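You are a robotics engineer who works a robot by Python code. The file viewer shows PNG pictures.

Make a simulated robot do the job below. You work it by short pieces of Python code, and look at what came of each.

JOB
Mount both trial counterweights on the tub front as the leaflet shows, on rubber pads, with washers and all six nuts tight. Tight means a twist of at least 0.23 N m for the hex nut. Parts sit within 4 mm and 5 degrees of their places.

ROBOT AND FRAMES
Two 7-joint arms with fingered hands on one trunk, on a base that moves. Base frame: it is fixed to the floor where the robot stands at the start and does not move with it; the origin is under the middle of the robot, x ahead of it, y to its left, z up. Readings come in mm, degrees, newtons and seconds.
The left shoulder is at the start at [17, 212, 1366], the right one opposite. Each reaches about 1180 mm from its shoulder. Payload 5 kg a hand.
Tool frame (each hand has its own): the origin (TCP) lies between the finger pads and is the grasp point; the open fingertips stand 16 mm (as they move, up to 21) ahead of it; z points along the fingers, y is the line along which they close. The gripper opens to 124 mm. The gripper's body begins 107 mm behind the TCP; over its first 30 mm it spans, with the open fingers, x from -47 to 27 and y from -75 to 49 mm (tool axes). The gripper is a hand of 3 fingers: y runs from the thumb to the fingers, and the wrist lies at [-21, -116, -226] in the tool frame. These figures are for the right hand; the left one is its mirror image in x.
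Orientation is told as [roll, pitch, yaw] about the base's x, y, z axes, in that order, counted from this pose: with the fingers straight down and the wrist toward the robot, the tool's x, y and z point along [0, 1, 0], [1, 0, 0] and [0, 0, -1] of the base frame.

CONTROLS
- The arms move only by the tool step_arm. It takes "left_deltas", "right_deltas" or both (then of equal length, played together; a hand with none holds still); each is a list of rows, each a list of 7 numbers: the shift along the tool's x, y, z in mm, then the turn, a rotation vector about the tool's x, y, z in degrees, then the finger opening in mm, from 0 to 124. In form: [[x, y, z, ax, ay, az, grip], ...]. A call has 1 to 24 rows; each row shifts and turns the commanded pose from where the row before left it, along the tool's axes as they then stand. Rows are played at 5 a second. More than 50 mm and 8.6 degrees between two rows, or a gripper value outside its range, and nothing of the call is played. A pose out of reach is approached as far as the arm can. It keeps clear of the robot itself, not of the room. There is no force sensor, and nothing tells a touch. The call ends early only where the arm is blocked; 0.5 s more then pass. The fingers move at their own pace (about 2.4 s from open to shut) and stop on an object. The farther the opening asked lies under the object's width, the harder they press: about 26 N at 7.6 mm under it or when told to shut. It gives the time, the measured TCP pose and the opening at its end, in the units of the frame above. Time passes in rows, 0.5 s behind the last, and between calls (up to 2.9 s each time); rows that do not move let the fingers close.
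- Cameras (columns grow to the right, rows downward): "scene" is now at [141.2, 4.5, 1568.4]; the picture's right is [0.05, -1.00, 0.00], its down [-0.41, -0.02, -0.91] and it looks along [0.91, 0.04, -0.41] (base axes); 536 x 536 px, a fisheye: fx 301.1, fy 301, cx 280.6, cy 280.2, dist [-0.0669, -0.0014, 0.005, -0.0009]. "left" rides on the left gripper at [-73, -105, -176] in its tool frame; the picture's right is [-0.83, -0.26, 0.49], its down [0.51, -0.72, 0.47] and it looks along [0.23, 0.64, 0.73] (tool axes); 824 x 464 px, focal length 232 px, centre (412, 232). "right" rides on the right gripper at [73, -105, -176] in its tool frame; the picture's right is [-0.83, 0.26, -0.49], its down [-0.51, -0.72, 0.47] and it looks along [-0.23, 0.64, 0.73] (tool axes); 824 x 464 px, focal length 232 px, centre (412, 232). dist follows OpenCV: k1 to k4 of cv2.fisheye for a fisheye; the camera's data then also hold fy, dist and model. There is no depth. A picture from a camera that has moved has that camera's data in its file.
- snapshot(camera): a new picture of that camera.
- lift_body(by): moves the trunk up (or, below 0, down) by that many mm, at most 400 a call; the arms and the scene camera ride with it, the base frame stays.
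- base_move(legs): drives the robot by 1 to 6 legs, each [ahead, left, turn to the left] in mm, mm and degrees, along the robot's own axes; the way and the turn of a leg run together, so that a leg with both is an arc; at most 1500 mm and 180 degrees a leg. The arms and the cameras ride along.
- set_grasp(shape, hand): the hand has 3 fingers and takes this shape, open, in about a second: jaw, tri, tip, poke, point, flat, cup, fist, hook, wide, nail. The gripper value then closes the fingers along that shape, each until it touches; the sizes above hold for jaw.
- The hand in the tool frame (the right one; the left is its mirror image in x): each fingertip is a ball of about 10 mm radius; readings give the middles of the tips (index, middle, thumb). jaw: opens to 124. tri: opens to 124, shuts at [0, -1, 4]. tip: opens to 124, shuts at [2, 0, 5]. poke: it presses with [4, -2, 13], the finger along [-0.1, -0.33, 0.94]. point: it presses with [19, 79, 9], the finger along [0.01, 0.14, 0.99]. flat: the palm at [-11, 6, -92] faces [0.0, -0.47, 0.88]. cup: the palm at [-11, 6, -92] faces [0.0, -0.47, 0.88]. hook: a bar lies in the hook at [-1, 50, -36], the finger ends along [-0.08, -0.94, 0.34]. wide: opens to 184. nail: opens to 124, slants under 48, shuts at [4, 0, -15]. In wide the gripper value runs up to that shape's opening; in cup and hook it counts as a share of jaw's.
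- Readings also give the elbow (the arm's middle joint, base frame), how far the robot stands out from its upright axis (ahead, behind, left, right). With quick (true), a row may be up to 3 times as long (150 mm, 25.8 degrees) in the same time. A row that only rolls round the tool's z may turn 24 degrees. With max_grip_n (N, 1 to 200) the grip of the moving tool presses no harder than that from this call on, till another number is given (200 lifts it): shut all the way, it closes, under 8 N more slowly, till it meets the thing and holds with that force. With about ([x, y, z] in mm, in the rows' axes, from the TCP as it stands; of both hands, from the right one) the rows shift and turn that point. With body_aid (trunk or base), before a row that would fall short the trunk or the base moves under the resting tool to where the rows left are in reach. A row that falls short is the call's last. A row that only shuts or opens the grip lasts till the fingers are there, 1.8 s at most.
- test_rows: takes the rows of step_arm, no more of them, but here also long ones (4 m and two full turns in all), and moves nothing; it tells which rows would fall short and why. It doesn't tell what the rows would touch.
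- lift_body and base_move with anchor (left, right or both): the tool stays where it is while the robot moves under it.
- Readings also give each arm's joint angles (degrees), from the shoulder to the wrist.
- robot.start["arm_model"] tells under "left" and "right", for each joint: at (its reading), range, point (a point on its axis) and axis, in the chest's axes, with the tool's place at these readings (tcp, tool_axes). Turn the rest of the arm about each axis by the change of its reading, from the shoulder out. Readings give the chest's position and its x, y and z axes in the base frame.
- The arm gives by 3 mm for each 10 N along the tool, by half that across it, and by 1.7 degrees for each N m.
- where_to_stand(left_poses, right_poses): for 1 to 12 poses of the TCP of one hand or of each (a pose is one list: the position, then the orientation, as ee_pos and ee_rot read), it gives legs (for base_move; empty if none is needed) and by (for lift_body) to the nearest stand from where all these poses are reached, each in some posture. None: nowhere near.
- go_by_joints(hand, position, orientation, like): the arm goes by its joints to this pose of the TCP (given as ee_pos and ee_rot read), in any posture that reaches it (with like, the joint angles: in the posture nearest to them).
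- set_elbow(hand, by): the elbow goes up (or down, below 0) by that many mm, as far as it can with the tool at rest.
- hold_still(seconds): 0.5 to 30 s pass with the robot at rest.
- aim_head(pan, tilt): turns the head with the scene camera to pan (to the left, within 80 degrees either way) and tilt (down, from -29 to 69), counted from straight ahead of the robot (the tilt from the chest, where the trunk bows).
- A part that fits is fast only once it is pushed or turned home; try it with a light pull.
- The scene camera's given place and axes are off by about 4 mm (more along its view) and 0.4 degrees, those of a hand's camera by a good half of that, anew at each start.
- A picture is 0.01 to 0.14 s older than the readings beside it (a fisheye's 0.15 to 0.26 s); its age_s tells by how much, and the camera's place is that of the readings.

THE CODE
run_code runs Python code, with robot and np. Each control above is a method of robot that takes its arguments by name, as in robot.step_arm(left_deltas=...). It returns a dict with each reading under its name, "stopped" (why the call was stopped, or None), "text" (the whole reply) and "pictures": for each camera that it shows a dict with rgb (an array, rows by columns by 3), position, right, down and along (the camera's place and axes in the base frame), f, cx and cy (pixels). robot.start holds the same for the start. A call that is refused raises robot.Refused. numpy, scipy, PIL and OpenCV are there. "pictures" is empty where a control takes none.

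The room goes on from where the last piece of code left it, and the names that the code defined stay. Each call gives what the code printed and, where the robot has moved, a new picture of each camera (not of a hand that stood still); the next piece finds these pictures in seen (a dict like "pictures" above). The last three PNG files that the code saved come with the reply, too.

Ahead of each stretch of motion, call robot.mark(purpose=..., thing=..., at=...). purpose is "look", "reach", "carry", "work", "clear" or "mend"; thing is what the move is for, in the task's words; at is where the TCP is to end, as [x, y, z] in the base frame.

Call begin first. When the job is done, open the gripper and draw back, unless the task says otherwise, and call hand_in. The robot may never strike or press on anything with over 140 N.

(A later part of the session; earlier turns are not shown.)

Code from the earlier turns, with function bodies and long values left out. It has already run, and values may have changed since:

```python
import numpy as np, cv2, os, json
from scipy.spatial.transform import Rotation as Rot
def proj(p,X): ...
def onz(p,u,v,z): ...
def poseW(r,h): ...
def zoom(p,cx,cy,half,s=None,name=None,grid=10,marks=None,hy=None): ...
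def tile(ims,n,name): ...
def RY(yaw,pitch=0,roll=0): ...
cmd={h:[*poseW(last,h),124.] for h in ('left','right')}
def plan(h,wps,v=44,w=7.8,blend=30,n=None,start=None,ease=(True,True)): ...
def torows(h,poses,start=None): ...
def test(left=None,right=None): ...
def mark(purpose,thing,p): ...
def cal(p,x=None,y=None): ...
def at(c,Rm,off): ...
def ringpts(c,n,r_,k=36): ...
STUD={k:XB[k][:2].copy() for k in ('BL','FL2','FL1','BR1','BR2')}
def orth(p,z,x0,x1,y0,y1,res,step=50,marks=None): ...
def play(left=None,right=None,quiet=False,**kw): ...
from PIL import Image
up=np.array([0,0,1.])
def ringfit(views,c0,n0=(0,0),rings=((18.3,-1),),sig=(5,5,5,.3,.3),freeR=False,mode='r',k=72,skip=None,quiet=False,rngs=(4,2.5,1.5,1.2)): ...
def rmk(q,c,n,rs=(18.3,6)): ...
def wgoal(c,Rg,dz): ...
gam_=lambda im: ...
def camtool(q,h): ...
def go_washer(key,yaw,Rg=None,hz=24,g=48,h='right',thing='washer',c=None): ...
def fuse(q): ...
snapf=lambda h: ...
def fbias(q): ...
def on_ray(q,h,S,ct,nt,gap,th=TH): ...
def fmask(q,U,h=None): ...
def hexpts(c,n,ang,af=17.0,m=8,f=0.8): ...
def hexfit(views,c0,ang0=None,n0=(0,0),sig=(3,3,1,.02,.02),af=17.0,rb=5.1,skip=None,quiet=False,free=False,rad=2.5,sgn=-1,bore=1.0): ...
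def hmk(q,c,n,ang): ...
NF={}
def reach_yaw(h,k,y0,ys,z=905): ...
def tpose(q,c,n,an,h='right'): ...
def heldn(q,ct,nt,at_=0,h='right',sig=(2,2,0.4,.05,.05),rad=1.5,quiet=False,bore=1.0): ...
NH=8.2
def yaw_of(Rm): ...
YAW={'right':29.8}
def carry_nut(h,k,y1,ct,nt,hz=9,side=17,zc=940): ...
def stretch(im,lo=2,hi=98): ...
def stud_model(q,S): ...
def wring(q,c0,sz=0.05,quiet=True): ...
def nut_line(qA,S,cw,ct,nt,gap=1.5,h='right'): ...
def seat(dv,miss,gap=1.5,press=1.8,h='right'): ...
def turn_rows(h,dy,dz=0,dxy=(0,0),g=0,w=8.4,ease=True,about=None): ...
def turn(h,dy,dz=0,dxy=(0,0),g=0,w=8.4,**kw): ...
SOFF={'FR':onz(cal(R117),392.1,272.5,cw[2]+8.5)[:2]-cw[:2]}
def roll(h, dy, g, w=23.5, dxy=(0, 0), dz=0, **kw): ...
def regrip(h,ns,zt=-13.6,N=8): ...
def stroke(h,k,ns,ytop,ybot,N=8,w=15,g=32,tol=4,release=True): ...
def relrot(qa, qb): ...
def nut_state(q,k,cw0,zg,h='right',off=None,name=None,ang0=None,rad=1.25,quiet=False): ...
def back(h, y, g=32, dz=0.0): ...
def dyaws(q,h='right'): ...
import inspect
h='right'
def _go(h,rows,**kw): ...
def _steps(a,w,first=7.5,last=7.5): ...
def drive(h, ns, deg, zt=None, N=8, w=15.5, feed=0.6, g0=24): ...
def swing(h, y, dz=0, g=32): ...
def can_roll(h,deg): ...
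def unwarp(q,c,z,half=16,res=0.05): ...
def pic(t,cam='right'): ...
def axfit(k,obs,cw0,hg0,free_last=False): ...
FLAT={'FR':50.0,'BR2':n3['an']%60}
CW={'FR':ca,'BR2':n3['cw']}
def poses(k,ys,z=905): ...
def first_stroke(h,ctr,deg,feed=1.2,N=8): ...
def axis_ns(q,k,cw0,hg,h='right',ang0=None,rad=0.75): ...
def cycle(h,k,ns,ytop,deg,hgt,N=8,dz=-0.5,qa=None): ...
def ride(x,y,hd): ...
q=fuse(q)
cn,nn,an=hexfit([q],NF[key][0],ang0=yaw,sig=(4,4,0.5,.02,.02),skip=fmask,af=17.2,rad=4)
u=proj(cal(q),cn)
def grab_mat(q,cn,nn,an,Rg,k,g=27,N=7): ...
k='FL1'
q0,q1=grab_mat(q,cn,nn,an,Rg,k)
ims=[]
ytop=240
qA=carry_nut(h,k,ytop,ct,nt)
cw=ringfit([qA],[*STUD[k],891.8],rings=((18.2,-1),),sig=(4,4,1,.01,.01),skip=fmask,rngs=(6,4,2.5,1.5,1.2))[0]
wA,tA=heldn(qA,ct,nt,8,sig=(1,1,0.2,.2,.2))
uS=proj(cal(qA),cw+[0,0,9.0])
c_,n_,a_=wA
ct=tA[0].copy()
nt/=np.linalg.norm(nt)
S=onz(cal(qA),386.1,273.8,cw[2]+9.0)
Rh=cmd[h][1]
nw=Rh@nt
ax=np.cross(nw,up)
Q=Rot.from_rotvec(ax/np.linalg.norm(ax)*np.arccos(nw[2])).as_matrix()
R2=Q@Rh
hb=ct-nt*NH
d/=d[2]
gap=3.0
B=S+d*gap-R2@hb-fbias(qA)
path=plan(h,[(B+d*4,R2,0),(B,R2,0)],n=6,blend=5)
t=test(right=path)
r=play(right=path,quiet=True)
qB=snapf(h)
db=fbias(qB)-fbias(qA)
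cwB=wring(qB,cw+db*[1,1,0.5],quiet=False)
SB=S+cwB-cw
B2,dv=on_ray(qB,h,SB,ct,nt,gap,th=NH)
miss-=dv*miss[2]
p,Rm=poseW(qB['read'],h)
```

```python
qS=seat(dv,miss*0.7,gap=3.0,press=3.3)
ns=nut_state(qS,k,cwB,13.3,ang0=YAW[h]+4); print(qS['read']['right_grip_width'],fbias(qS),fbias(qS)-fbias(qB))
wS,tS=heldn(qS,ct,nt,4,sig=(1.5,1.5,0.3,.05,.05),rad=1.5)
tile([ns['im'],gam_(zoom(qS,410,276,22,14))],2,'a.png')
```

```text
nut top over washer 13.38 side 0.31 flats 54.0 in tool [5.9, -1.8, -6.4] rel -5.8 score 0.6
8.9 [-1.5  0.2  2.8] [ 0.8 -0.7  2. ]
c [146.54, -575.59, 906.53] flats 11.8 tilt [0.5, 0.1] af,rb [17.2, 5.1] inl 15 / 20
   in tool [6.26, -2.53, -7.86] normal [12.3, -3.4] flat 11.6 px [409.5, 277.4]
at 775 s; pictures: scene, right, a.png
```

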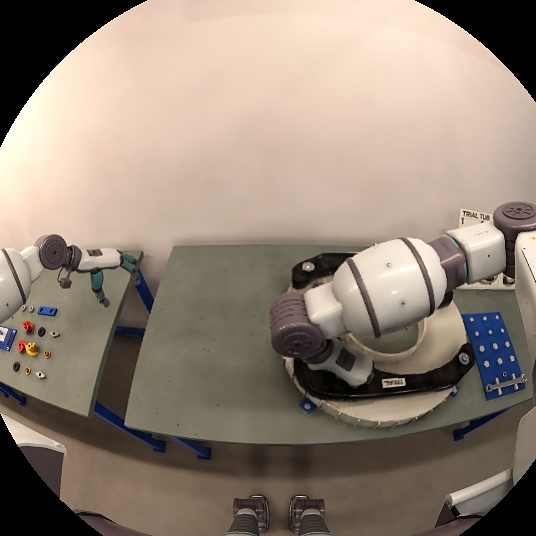

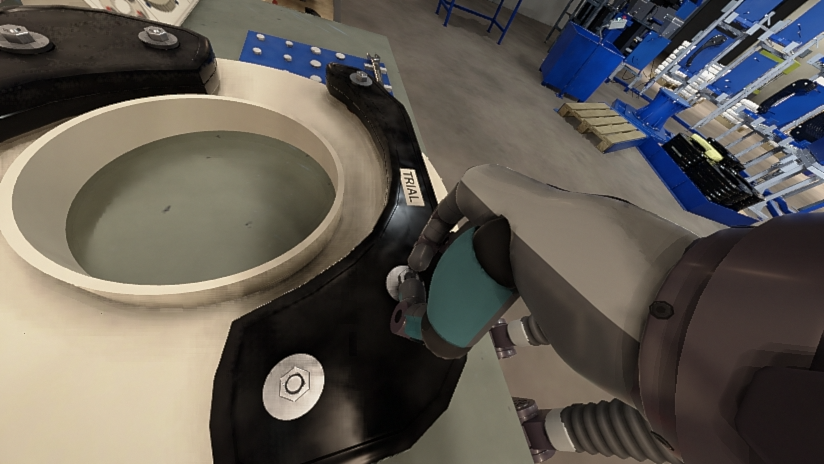

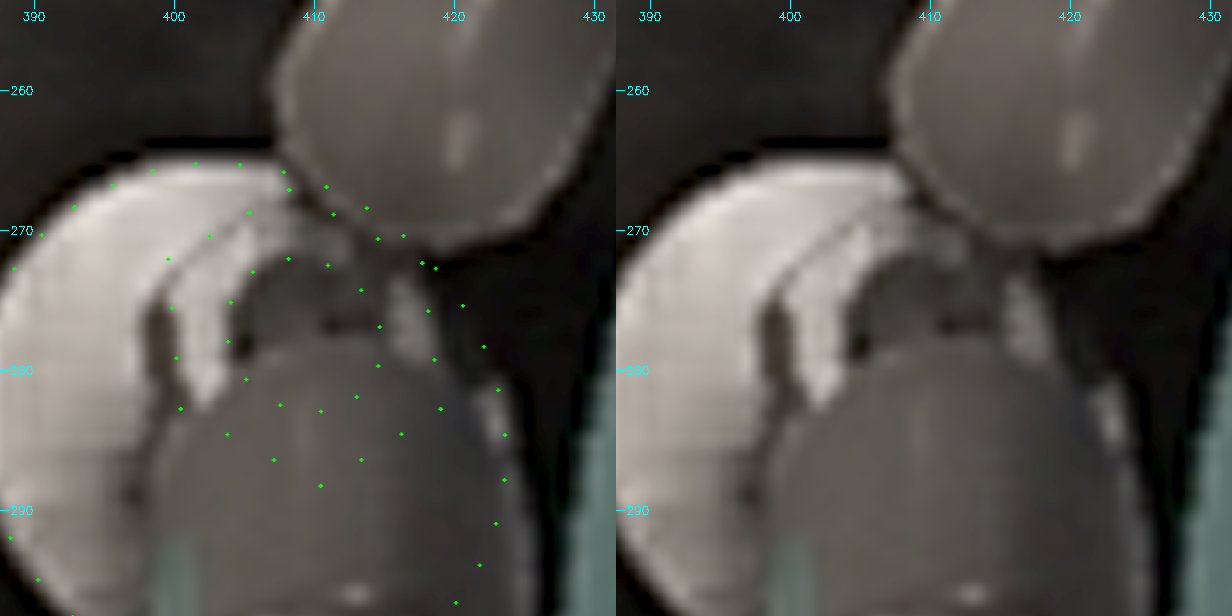

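```python
mark('work','hex nut',cmd[h][0]-[0,0,10])
Rv=RY(YAW[h],0); top=np.r_[ns['cw'][:2]+SOFF[k],ns['cw'][2]+13.3]
pv=at(top,Rv,[4.3,-2.1,-12.8])-fbias(qA)*[1,1,0]-[0,0,1.2]
path=[[cmd[h][0],cmd[h][1],26]]+plan(h,[(pv,Rv,26)],n=4,start=[cmd[h][0],cmd[h][1],26])
r=play(right=path,quiet=True); qa=snapf(h); print(fbias(qa),r['right_grip_width'])
n1=axis_ns(qa,k,ns['cw'],13.3,rad=1.25); print(n1['ct'])
tile([gam_(zoom(qa,410,276,22,14)),n1['im']],2,'a.png'); print(can_roll(h,-305))
```

```text
[-1.1  1.5  2.2] 25.9
nut top over washer 13.0 side 0.12 flats 2.5 in tool [4.2, -1.5, -11.5] rel 2.2 score 0.6
[  4.1  -1.5 -11.8]
every row is in reach
at 777 s; pictures: scene, right, a.png
```

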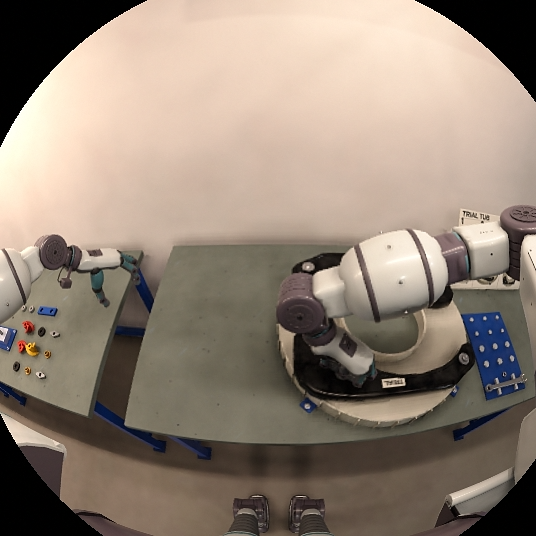

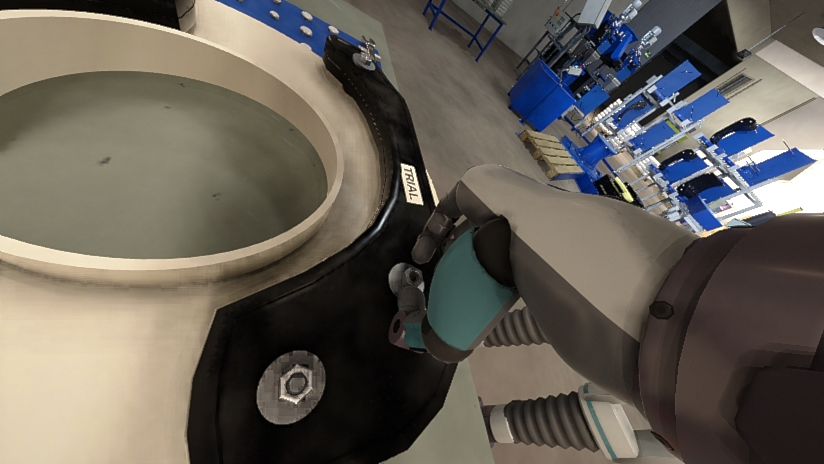

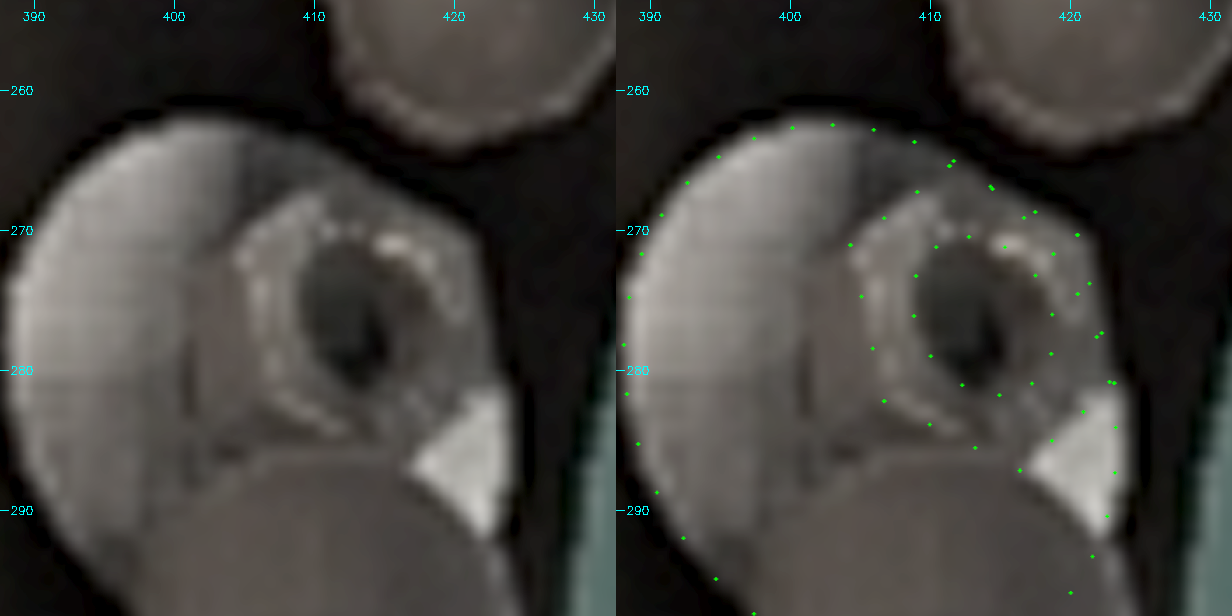

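```python
n1,n2=cycle(h,k,n1,ytop,300,13.2,qa=qa)
for hg,dz in ((11.95,-0.7),(10.7,-0.7)):
    if n2 is not None: n1,n2=cycle(h,k,n2,ytop,300,hg,dz=dz)
```

```text
nut top over washer 13.2 side 0.0 flats 1.0 in tool [4.2, -1.5, -11.7] rel 0.7 score 0.6
shift [-0.1  0.6  2.1]
t 783.6 yaw -60.0 g 9.3 [[5.9, 11.7, -14.2], [2.5, -18.4, -16.7]] bias [-0.9  0.8  1.2] dyaw (np.float64(0.4), np.float64(0.35))
t 789.2 yaw 240.0 g 33.3 [[3.5, 25.6, -13.3], [1.8, -27.7, -16.2]] bias [-1.4  0.9  1.6] dyaw (np.float64(0.37), np.float64(0.28))
nut top over washer 11.65 side 0.11 flats 6.0 in tool [4.5, -3.1, -13.9] rel 5.6 score 0.65
shift [ 0.1 -1.1 -0.4]
t 795.8 yaw -60.0 g 10.5 [[6.6, 13.1, -13.3], [3.8, -18.8, -17.3]] bias [-1.1 -0.1  1.3] dyaw (np.float64(0.34), np.float64(0.36))
t 801.6 yaw 240.0 g 32.1 [[4.1, 26.8, -13.7], [1.6, -26.8, -15.6]] bias [-1.9  0.1  0.2] dyaw (np.float64(0.5), np.float64(0.54))
nut top over washer 10.4 side 0.12 flats 8.5 in tool [4.1, -2.1, -14.6] rel 8.0 score 0.57
shift [-0.3 -0.1 -1.1]
t 808.5 yaw -60.0 g 10.6 [[5.9, 14.1, -14.2], [2.6, -17.8, -17.2]] bias [-2.5 -0.1  2.5] dyaw (np.float64(0.37), np.float64(0.38))
at 808 s; pictures: scene, right, a.png
```

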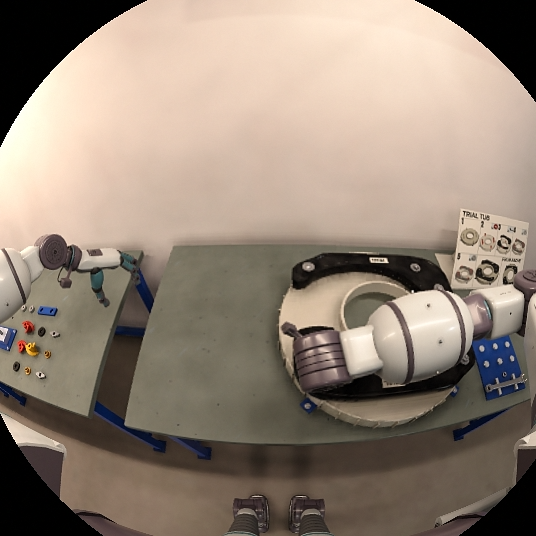

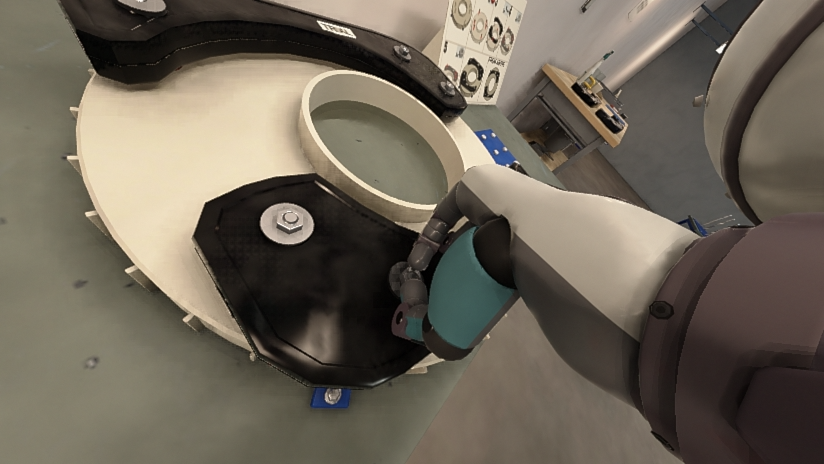

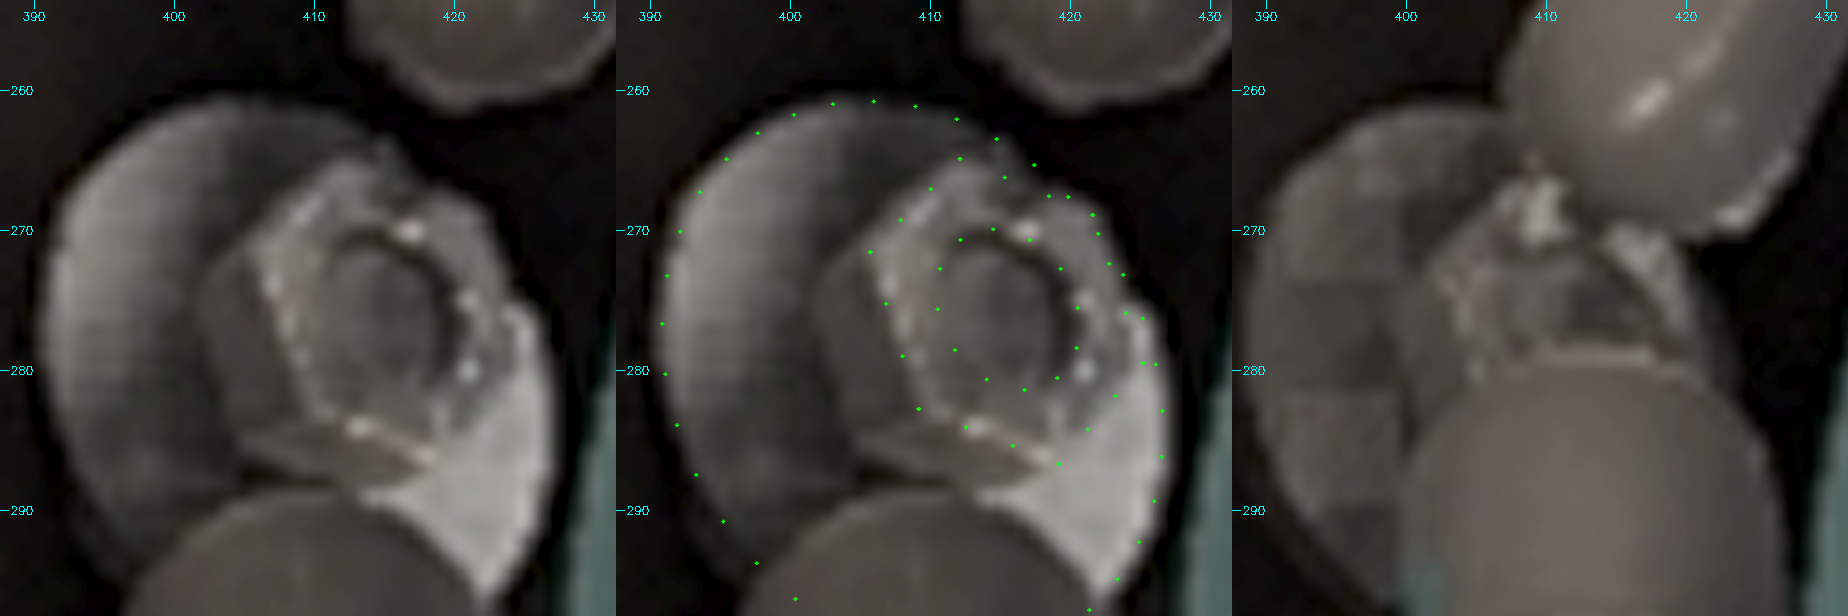

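```python
n1,n2=cycle(h,k,n2,ytop,300,9.3,dz=-0.7)
if n2 is not None: n1,n2=cycle(h,k,n2,ytop,270,8.05,dz=0.2,N=9)
if n2 is not None:
    mark('clear','hex nut',cmd[h][0])
    qd=swing(h,YAW[h],g=30); n3=axis_ns(qd,k,n2['cw'],7.3)
    tile([gam_(zoom(n2['qc'],410,276,22,14)),gam_(zoom(qd,410,276,22,14)),n3['im']],3,'a.png'); print('if it had followed',(YAW[h]+7)%60)
```

```text
t 814.1 yaw 240.0 g 32.4 [[4.3, 25.9, -14.5], [2.7, -26.9, -16.5]] bias [-1.1  2.1  1.4] dyaw (np.float64(0.63), np.float64(0.65))
nut top over washer 9.19 side 0.3 flats 6.0 in tool [5.4, -2.0, -12.2] rel 5.4 score 0.48
shift [ 0.9 -0.1  1.4]
t 820.7 yaw -60.0 g 10.5 [[6.2, 14.0, -14.1], [2.2, -19.0, -16.8]] bias [-1.5  1.5  1.2] dyaw (np.float64(0.61), np.float64(0.55))
t 826.7 yaw 240.0 g 33.5 [[3.9, 25.6, -14.8], [2.8, -27.0, -16.9]] bias [-1.9  1.3  1.9] dyaw (np.float64(0.6), np.float64(0.62))
nut top over washer 8.76 side 0.53 flats 16.0 in tool [4.1, -1.7, -12.7] rel 15.4 score 0.51
shift [0.3 0.7 0.5]
t 833.6 yaw -30.0 g 6.0 [[5.3, 11.9, -13.5], [0.0, -19.2, -15.7]] bias [-0.   3.4  3.7] dyaw (np.float64(0.77), np.float64(0.75))
t 834.9 yaw -30.0 g 31.8 [[3.6, 26.4, -14.3], [3.3, -27.6, -16.0]] bias [-2.6  0.5  1.5] dyaw (np.float64(0.41), np.float64(0.58))
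nut top over washer 7.22 side 0.47 flats 45.0 in tool [5.6, -2.3, -12.2] rel 14.6 score 0.46
if it had followed 36.99999999999997
at 835 s; pictures: scene, right, a.png
```

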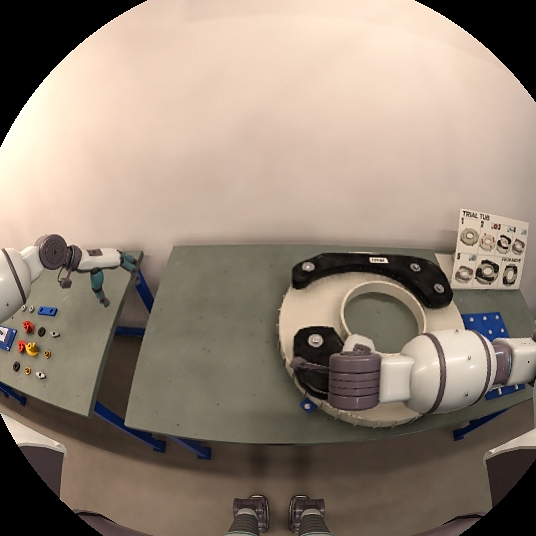

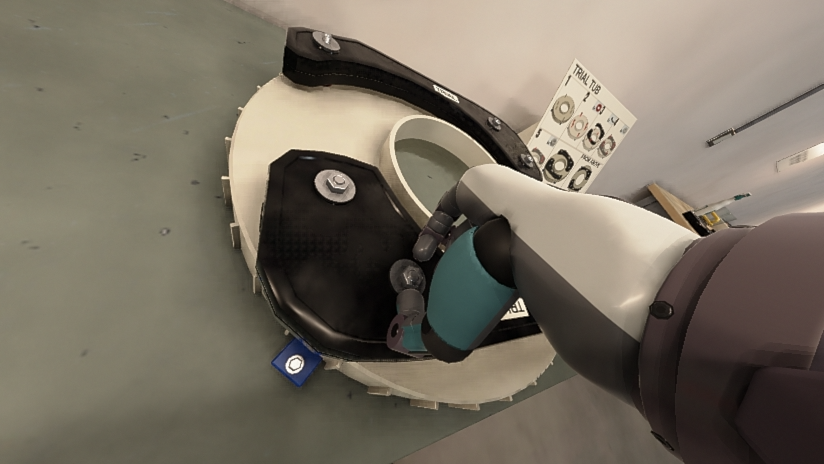

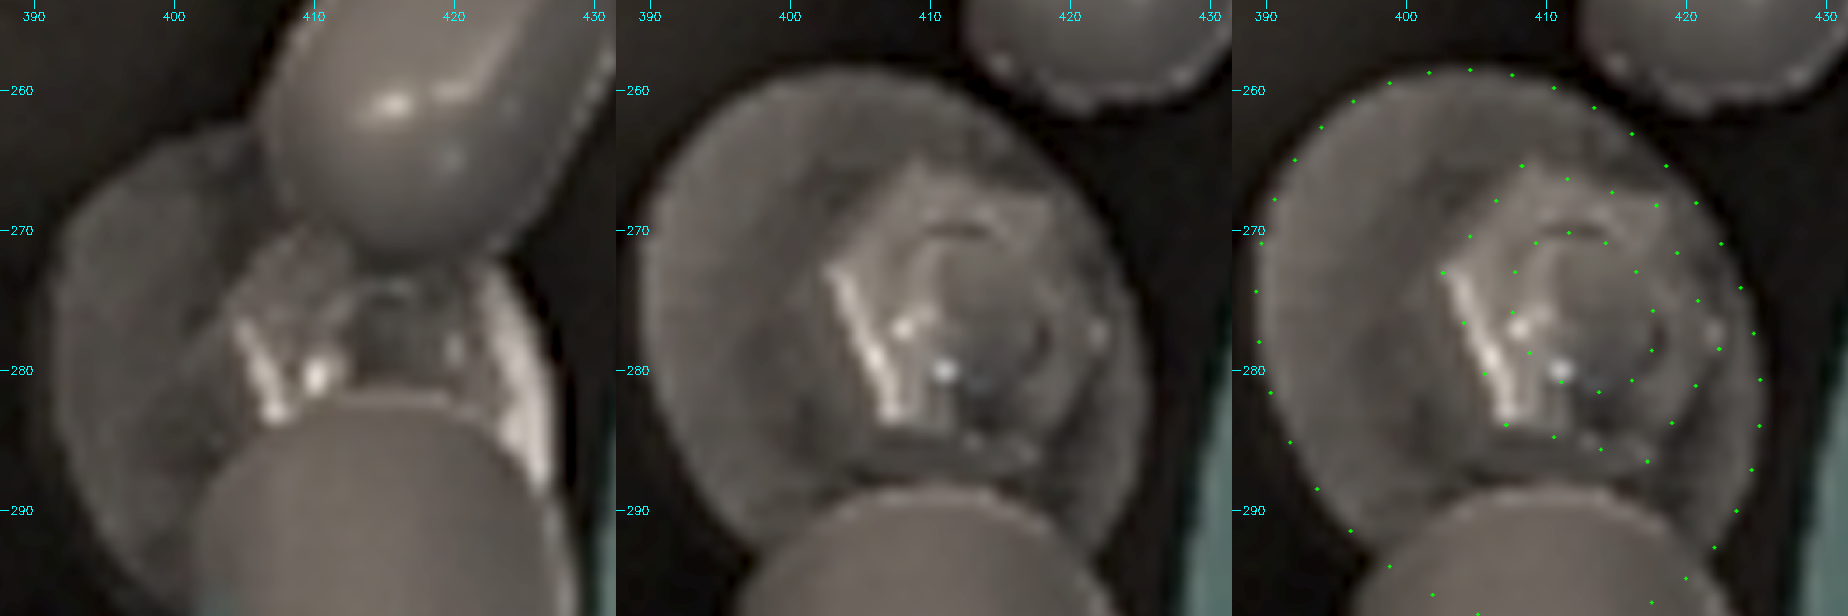

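```python
FLAT['FL1']=n3['an']%60; CW['FL1']=n3['cw']
key='N5'; yaw=108.0
t=robot.test_rows(right_deltas=torows(h,[[np.array([130,-850,930.]),RY(35,-1),36],[np.array([120,-1120,925.]),RY(90,-1),36],[wgoal(NF[key][0],RY(yaw,-1),0),RY(yaw,-1),36]])); print(t['text'][:200]); assert 'every row' in t['text']
q,Rg=go_washer(None,yaw,Rg=RY(yaw,-1),hz=28,g=30,thing='hex nut',c=NF[key][0]-[1.5,0,0]); YAW[h]=yaw; q=fuse(q)
cn,nn,an=hexfit([q],NF[key][0],ang0=yaw,sig=(4,4,0.5,.02,.02),skip=fmask,af=17.2,rad=4)
u=proj(cal(q),cn); print(u,fbias(q))
tile([gam_(zoom(q,u[0],u[1],30,12,marks=hmk(q,cn,nn,an))),gam_(orth(q,793.4,60,160,-1225,-1105,0.14,step=10))],2,'a.png'); QSP=[q]
```

```text
every row is in reach
right fingertips at the last pose, as now bent (base frame): [[1381.0, -901.0, 796.0], [1417.0, -902.0, 839.0], [1427.0, -927.0, 797.0]]
t836.0 right p [ 146.2 -602.1  932.6] rpy [ -0.5   0.4 -20.9] dp [ 33.  567.7 125.8] dr [-1.65, 0.84, -128.89] g 31.7 tips [[4.0, 25.0, -14.9], [-13.2, -5.6, -56.6], [2.6, -25.7, -15.7]]
NOTE right hand out of reach, approached as far as the arm can row 3 (row 3: joint 4 at its end (1 is at the shoulder); short by 26.0 mm and 6.0 degrees)
Traceback (most recent call last):
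  File "code232", line 4, in <module>
    q,Rg=go_washer(None,yaw,Rg=RY(yaw,-1),hz=28,g=30,thing='hex nut',c=NF[key][0]-[1.5,0,0]); YAW[h]=yaw; q=fuse(q)
         ~~~~~~~~~^^^^^^^^^^^^^^^^^^^^^^^^^^^^^^^^^^^^^^^^^^^^^^^^^^^^^^^^^^^^^^^^^^^^^^^^^^
  File "code124", line 10, in go_washer
    r=play(**{h:path}); return snap(h),Rg
  File "code65", line 18, in play
    status(r,d.keys()); raise RuntimeError('stopped or short')
                        ^^^^^^^^^^^^^^^^^^^^^^^^^^^^^^^^^^^^^^
RuntimeError: stopped or short
at 836 s; pictures: scene, right
```

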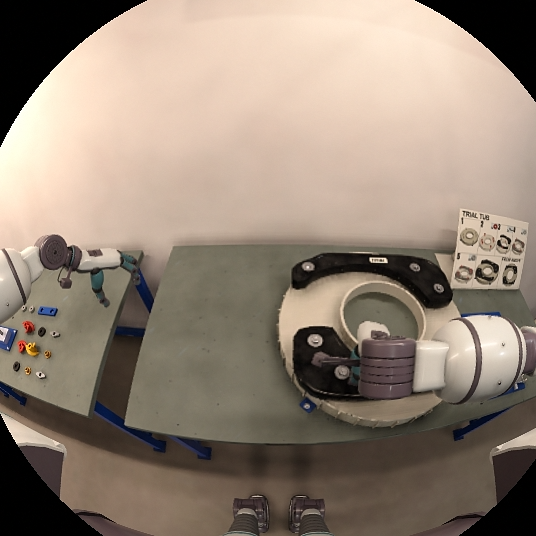

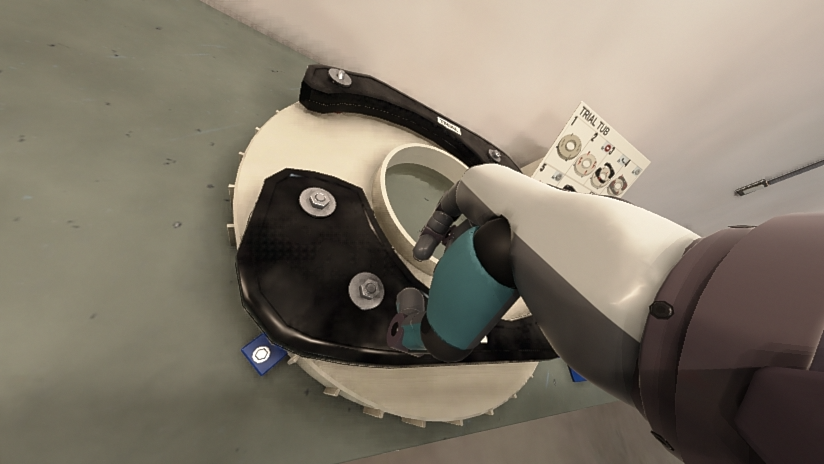

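```python
qq=snapf(h); p,Rm=poseW(qq['read'],h); cmd[h]=[p,Rm,30]; YAW[h]=yaw_of(Rm); print(p,YAW[h])
Rg=RY(yaw,-1); c=NF[key][0]-[1.5,0,0]; gl=wgoal(c,Rg,28)
wps=[(np.array([185,-680,936.]),RY(-3,0),30),(np.array([165,-900,934.]),RY(45,-.5),30),(np.r_[gl[:2]+[6,60],922],RY(95,-1),30),(gl-Rg[:,2]*35,Rg,30),(gl,Rg,30)]
path=plan(h,wps,v=44,blend=50); t=test(right=path); assert 'every row' in t['text']
mark('reach','hex nut',wgoal(c,Rg,4))
r=play(right=path); YAW[h]=yaw; q=snapf(h)
cn,nn,an=hexfit([q],NF[key][0],ang0=yaw,sig=(4,4,0.5,.02,.02),skip=fmask,af=17.2,rad=4)
u=proj(cal(q),cn); print(u,fbias(q),dyaws(q))
tile([gam_(zoom(q,u[0],u[1],30,12,marks=hmk(q,cn,nn,an))),gam_(orth(q,793.4,60,160,-1225,-1105,0.14,step=10))],2,'a.png'); QSP=[q]
```

```text
[ 146.2 -601.7  932.3] -20.893113788489153
20 rows: every row is in reach
right fingertips at the last pose, as now bent (base frame): [[1379.0, -906.0, 820.0], [1414.0, -907.0, 861.0], [1423.0, -931.0, 820.0]]
t840.5 right p [  110.4 -1170.3   804.5] rpy [ -0.3  -1.1 108.1] dp [-2.7 -0.5 -2.3] dr [0.19, -0.25, 0.09] g 31.7 tips [[4.4, 24.8, -14.2], [-13.2, -5.6, -56.6], [2.6, -25.7, -15.7]]
c [112.01, -1172.36, 793.59] flats 48.7 tilt [0.1, -0.0] af,rb [17.2, 5.1] inl 35 / 35
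[405.  287.3] [-1.9 -0.1 -2. ] (np.float64(0.06), np.float64(0.01))
at 840 s; pictures: scene, right, a.png
```

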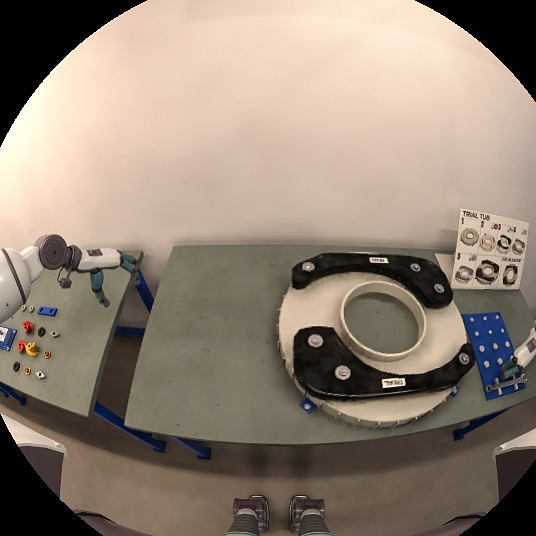

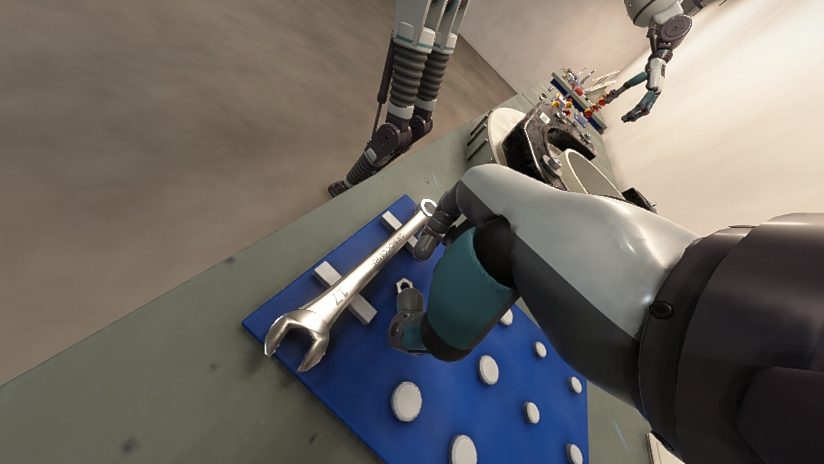

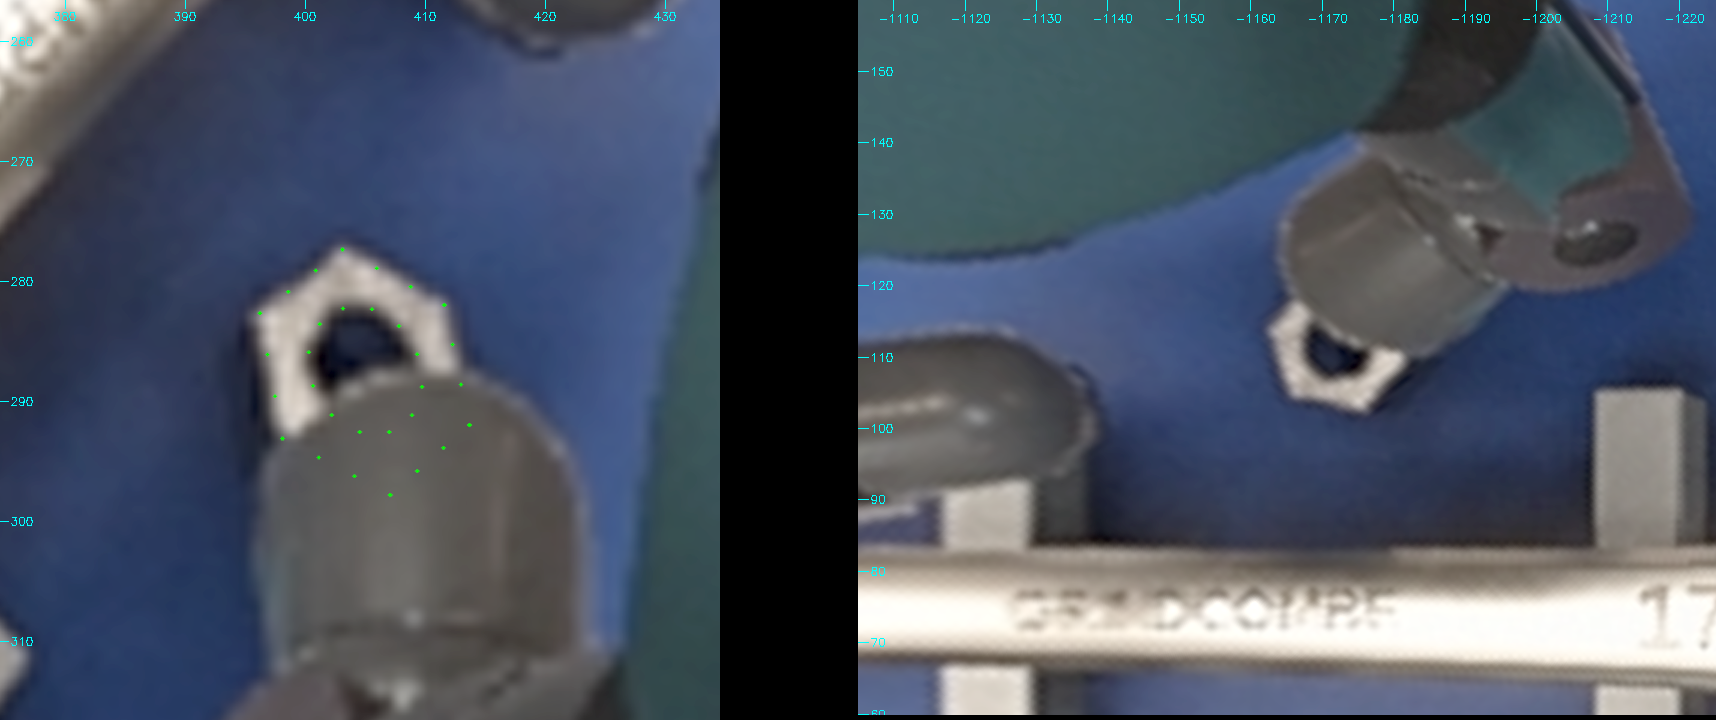

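```python
src=inspect.getsource(grab_mat).replace('b[2]*=0.5;','').replace('[4.0,-1.8,-10.6]','[4.2,-1.8,-11.0]'); exec(src)
k='BL'
q0,q1=grab_mat(q,cn,nn,an,Rg,k,N=6); QSP+=[q0,q1]
w1,(ct,nt,af)=heldn(q1,np.array([4.2,-2.2,-8.0]),np.array([0,0,-1.]),5,sig=(1.5,1.5,0.3,.01,.01),rad=2.5)
c_,n_,a_=w1
tile([gam_(zoom(q0,410,276,22,14)),gam_(zoom(q1,410,276,22,14,marks=np.vstack([hmk(q1,*w1),proj(cal(q1),hexpts(c_-n_*NH,n_,a_,m=1,f=1)[0])]))),gam_(zoom(q1,410,276,22,14))],3,'a.png')
for y1 in (140,170,200):
    t=reach_yaw(h,k,(y1+108)/2,[y1,130,70,10,-40,y1-300]); print(y1,t['text'][:160].split('\n')[0])
```

```text
c [112.57, -1171.6, 793.6] flats 48.3 tilt [0.1, -0.0] af,rb [17.2, 5.1] inl 59 / 61
   in tool [2.54, -0.28, -8.81] normal [-0.2, 1.3] flat 0.2 px [414.2, 276.8]
shift [-1.7  1.5  2.2] bias [-2.1 -0.5 -0.8]
shut 11.2 [[6.6, 13.6, -15.5], [2.9, -17.5, -16.7]]
lifted 8.6 [[5.9, 13.3, -14.0], [2.9, -18.2, -16.3]]
c [112.85, -1174.27, 816.61] flats 48.5 tilt [0.1, -1.1] af,rb [17.2, 5.1] inl 18 / 25
   in tool [5.99, -3.31, -7.97] normal [0.0, -0.0] flat 0.4 px [409.6, 278.2]
140 right hand would fall short: row 7 (row 7: joint 6, 7 at its end (1 is at the shoulder); short by 3.0 mm and 29.0 degrees; another posture of the arm reaches th
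170 every row is in reach
200 every row is in reach
at 845 s; pictures: scene, right, a.png
```

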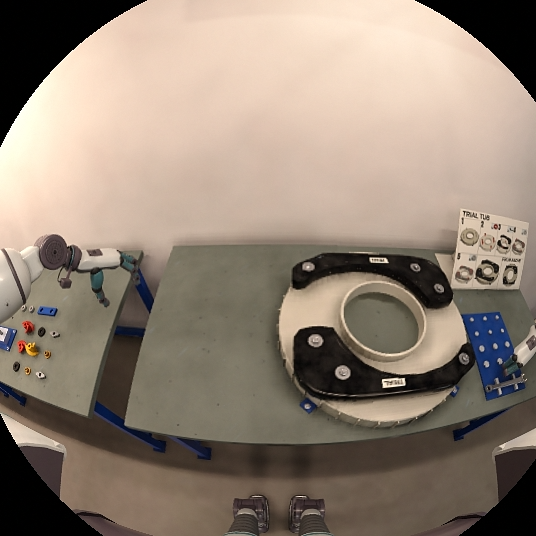

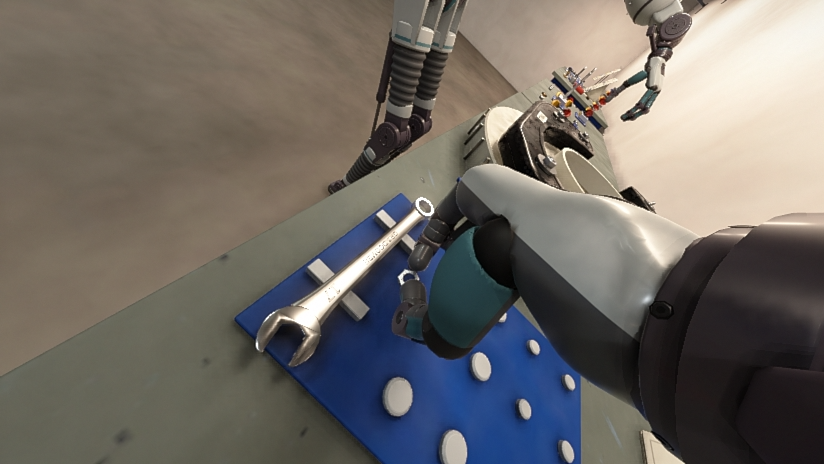

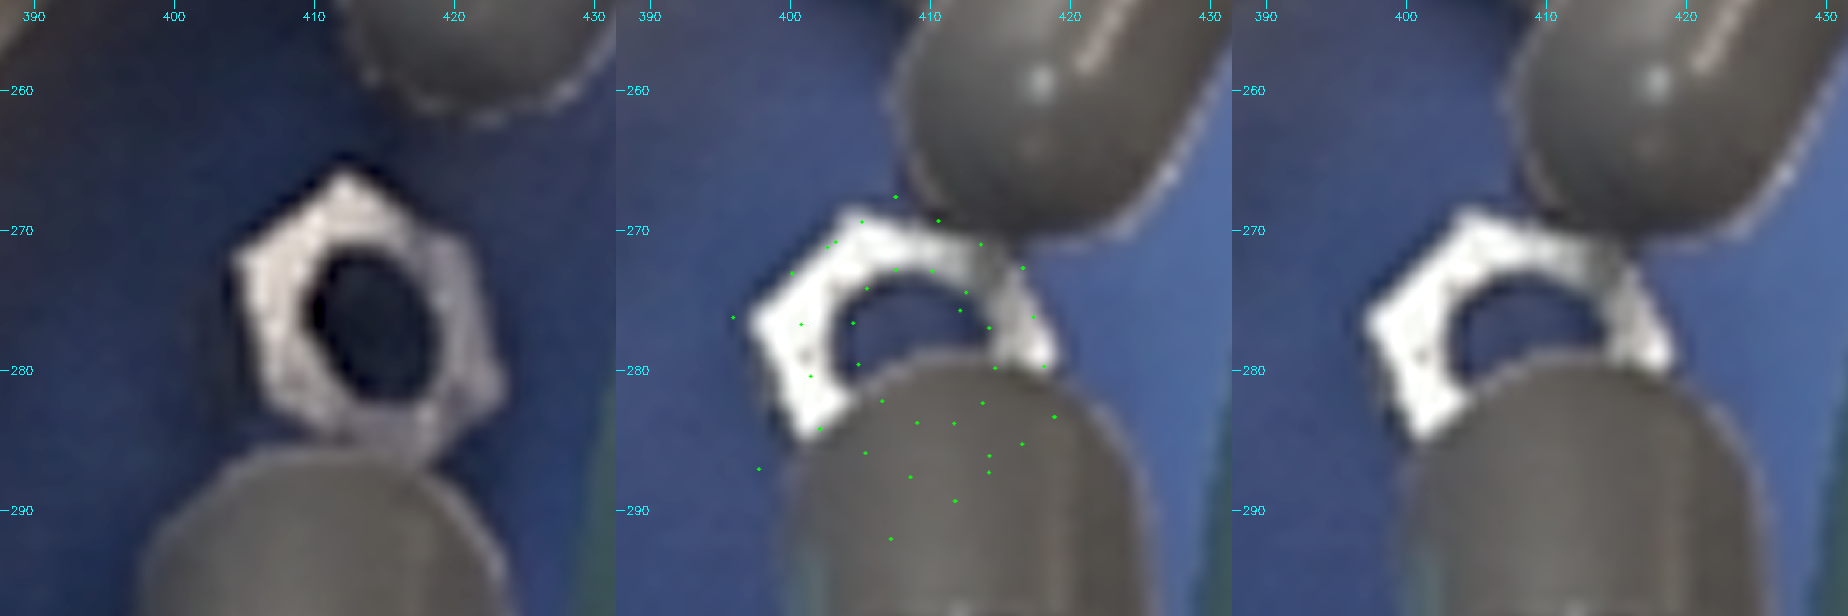

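```python
q1b=snapf(h); ims=[]
for n0,a0,x0 in (([0.45,-0.1,-1.],15,7),([0.6,0.0,-1.],15,7.5),([0.45,-0.3,-1.],15,7)):
    w2,t2=heldn(q1b,np.array([x0,-2.3,-7.0]),np.array(n0)/np.linalg.norm(n0),a0,sig=(1.5,1.5,0.7,.4,.4),rad=1.5); c_,n_,a_=w2
    ims.append(gam_(zoom(q1b,408,278,15,20,marks=np.vstack([hmk(q1b,*w2),proj(cal(q1b),hexpts(c_-n_*NH,n_,a_,m=1,f=1)[0])]))))
tile(ims,3,'a.png'); Image.fromarray(gam_(orth(q1b,793.2,140,380,-1280,-1060,0.25,step=20))).save('b.png')
```

```text
c [111.96, -1173.99, 815.57] flats 55.0 tilt [-33.5, -5.4] af,rb [17.2, 5.1] inl 36 / 36
   in tool [6.76, -2.79, -6.93] normal [28.7, 5.4] flat 6.9 px [408.4, 277.7]
c [111.8, -1173.95, 815.59] flats 54.3 tilt [-36.6, -4.4] af,rb [17.2, 5.1] inl 37 / 37
   in tool [6.89, -2.7, -6.95] normal [30.3, 6.9] flat 6.3 px [408.3, 277.5]
c [112.01, -1174.03, 815.56] flats 54.9 tilt [-32.9, -6.2] af,rb [17.2, 5.1] inl 36 / 36
   in tool [6.72, -2.84, -6.92] normal [28.5, 4.6] flat 6.8 px [408.4, 277.8]
at 845 s; pictures: a.png, b.png
```

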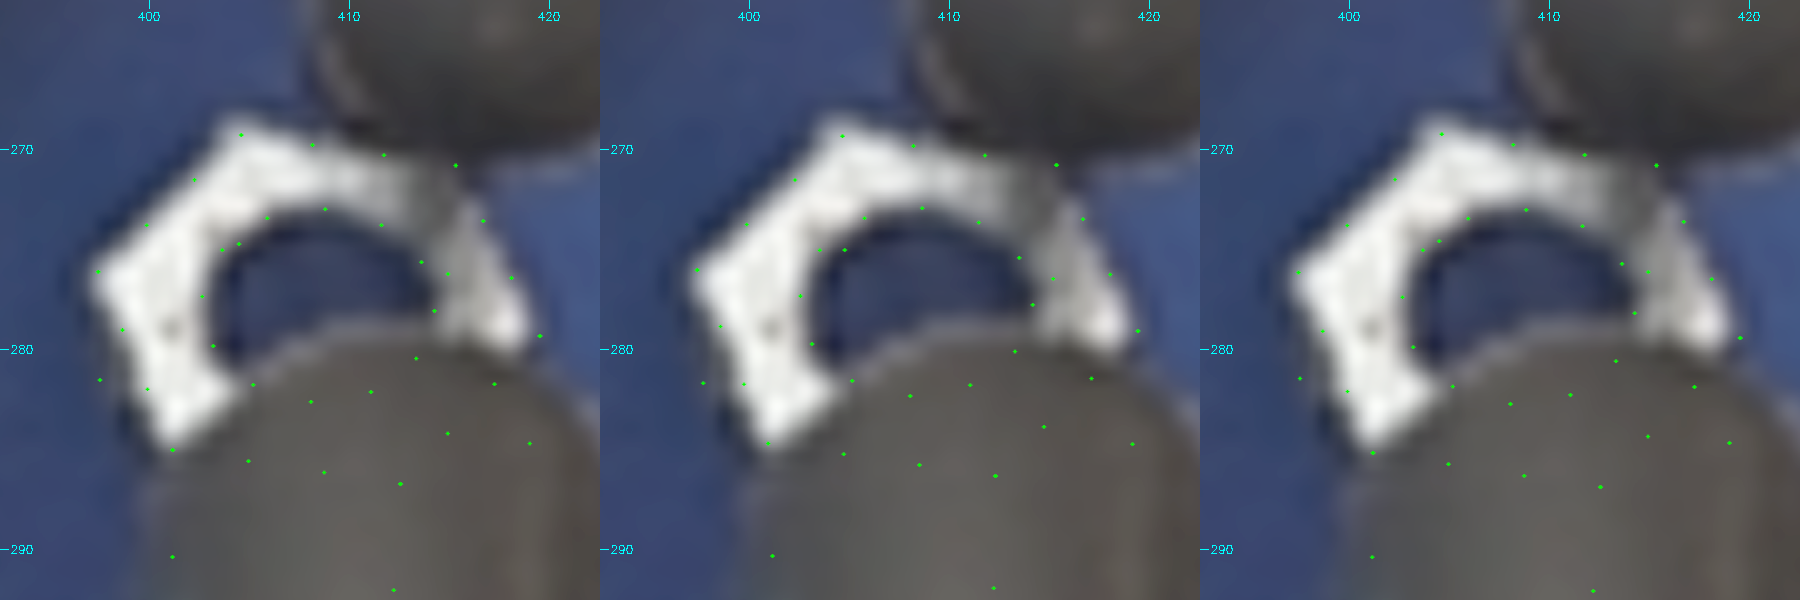

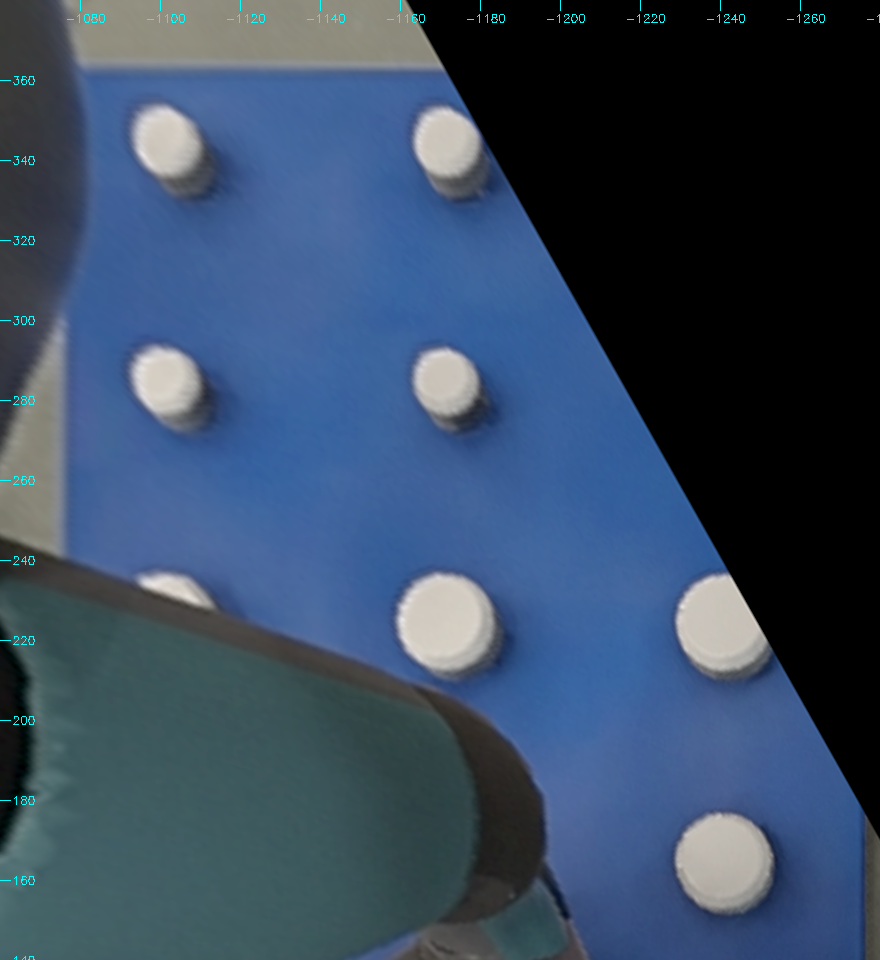

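```python
PED=np.array([285.6,-1100.4,793.2]); Rh=cmd[h][1]; off=np.array([4.6,-2.5,0.7])
mark('mend','hex nut',at(PED,Rh,off))
hov=at(PED+[0,0,17],Rh,off)-fbias(q1b)*[1,1,0.5]; p0=cmd[h][0]
path=plan(h,[((p0+hov)/2+[0,0,14],Rh,0),(hov+[-10,-4,8],Rh,0),(hov,Rh,0)],v=36,blend=40); t=test(right=path); assert 'every row' in t['text']
r=play(right=path,quiet=True); q=snapf(h); print(r['right_grip_width'],fbias(q))
w2,t2=heldn(q,t2[0],t2[1],7,sig=(1.5,1.5,0.7,.4,.4),rad=1.5)
tile([gam_(zoom(q,404,282,26,14,marks=np.vstack([hmk(q,*w2),proj(cal(q),ringpts(PED,up,7.8,24))]))),gam_(zoom(q,404,282,26,14))],2,'a.png')
Image.fromarray(gam_(orth(q,793.2,140,380,-1280,-1060,0.25,step=20,marks=[(285.6,-1100.4),(285.6,-1170.4),(225.6,-1100.4),(225.6,-1170.4),(345.6,-1170.4)]))).save('b.png')
```

```text
7 rows: every row is in reach
right fingertips at the last pose, as now bent (base frame): [[1472.0, -742.0, 825.0], [1498.0, -735.0, 875.0], [1501.0, -755.0, 826.0]]
8.1 [ 0.  -0.4 -1.7]
c [284.23, -1100.72, 817.36] flats 57.6 tilt [-32.3, -2.0] af,rb [17.2, 5.1] inl 34 / 35
   in tool [6.79, -2.84, -6.86] normal [27.1, 8.2] flat 9.5 px [408.3, 277.7]
at 847 s; pictures: scene, right, a.png, b.png
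```

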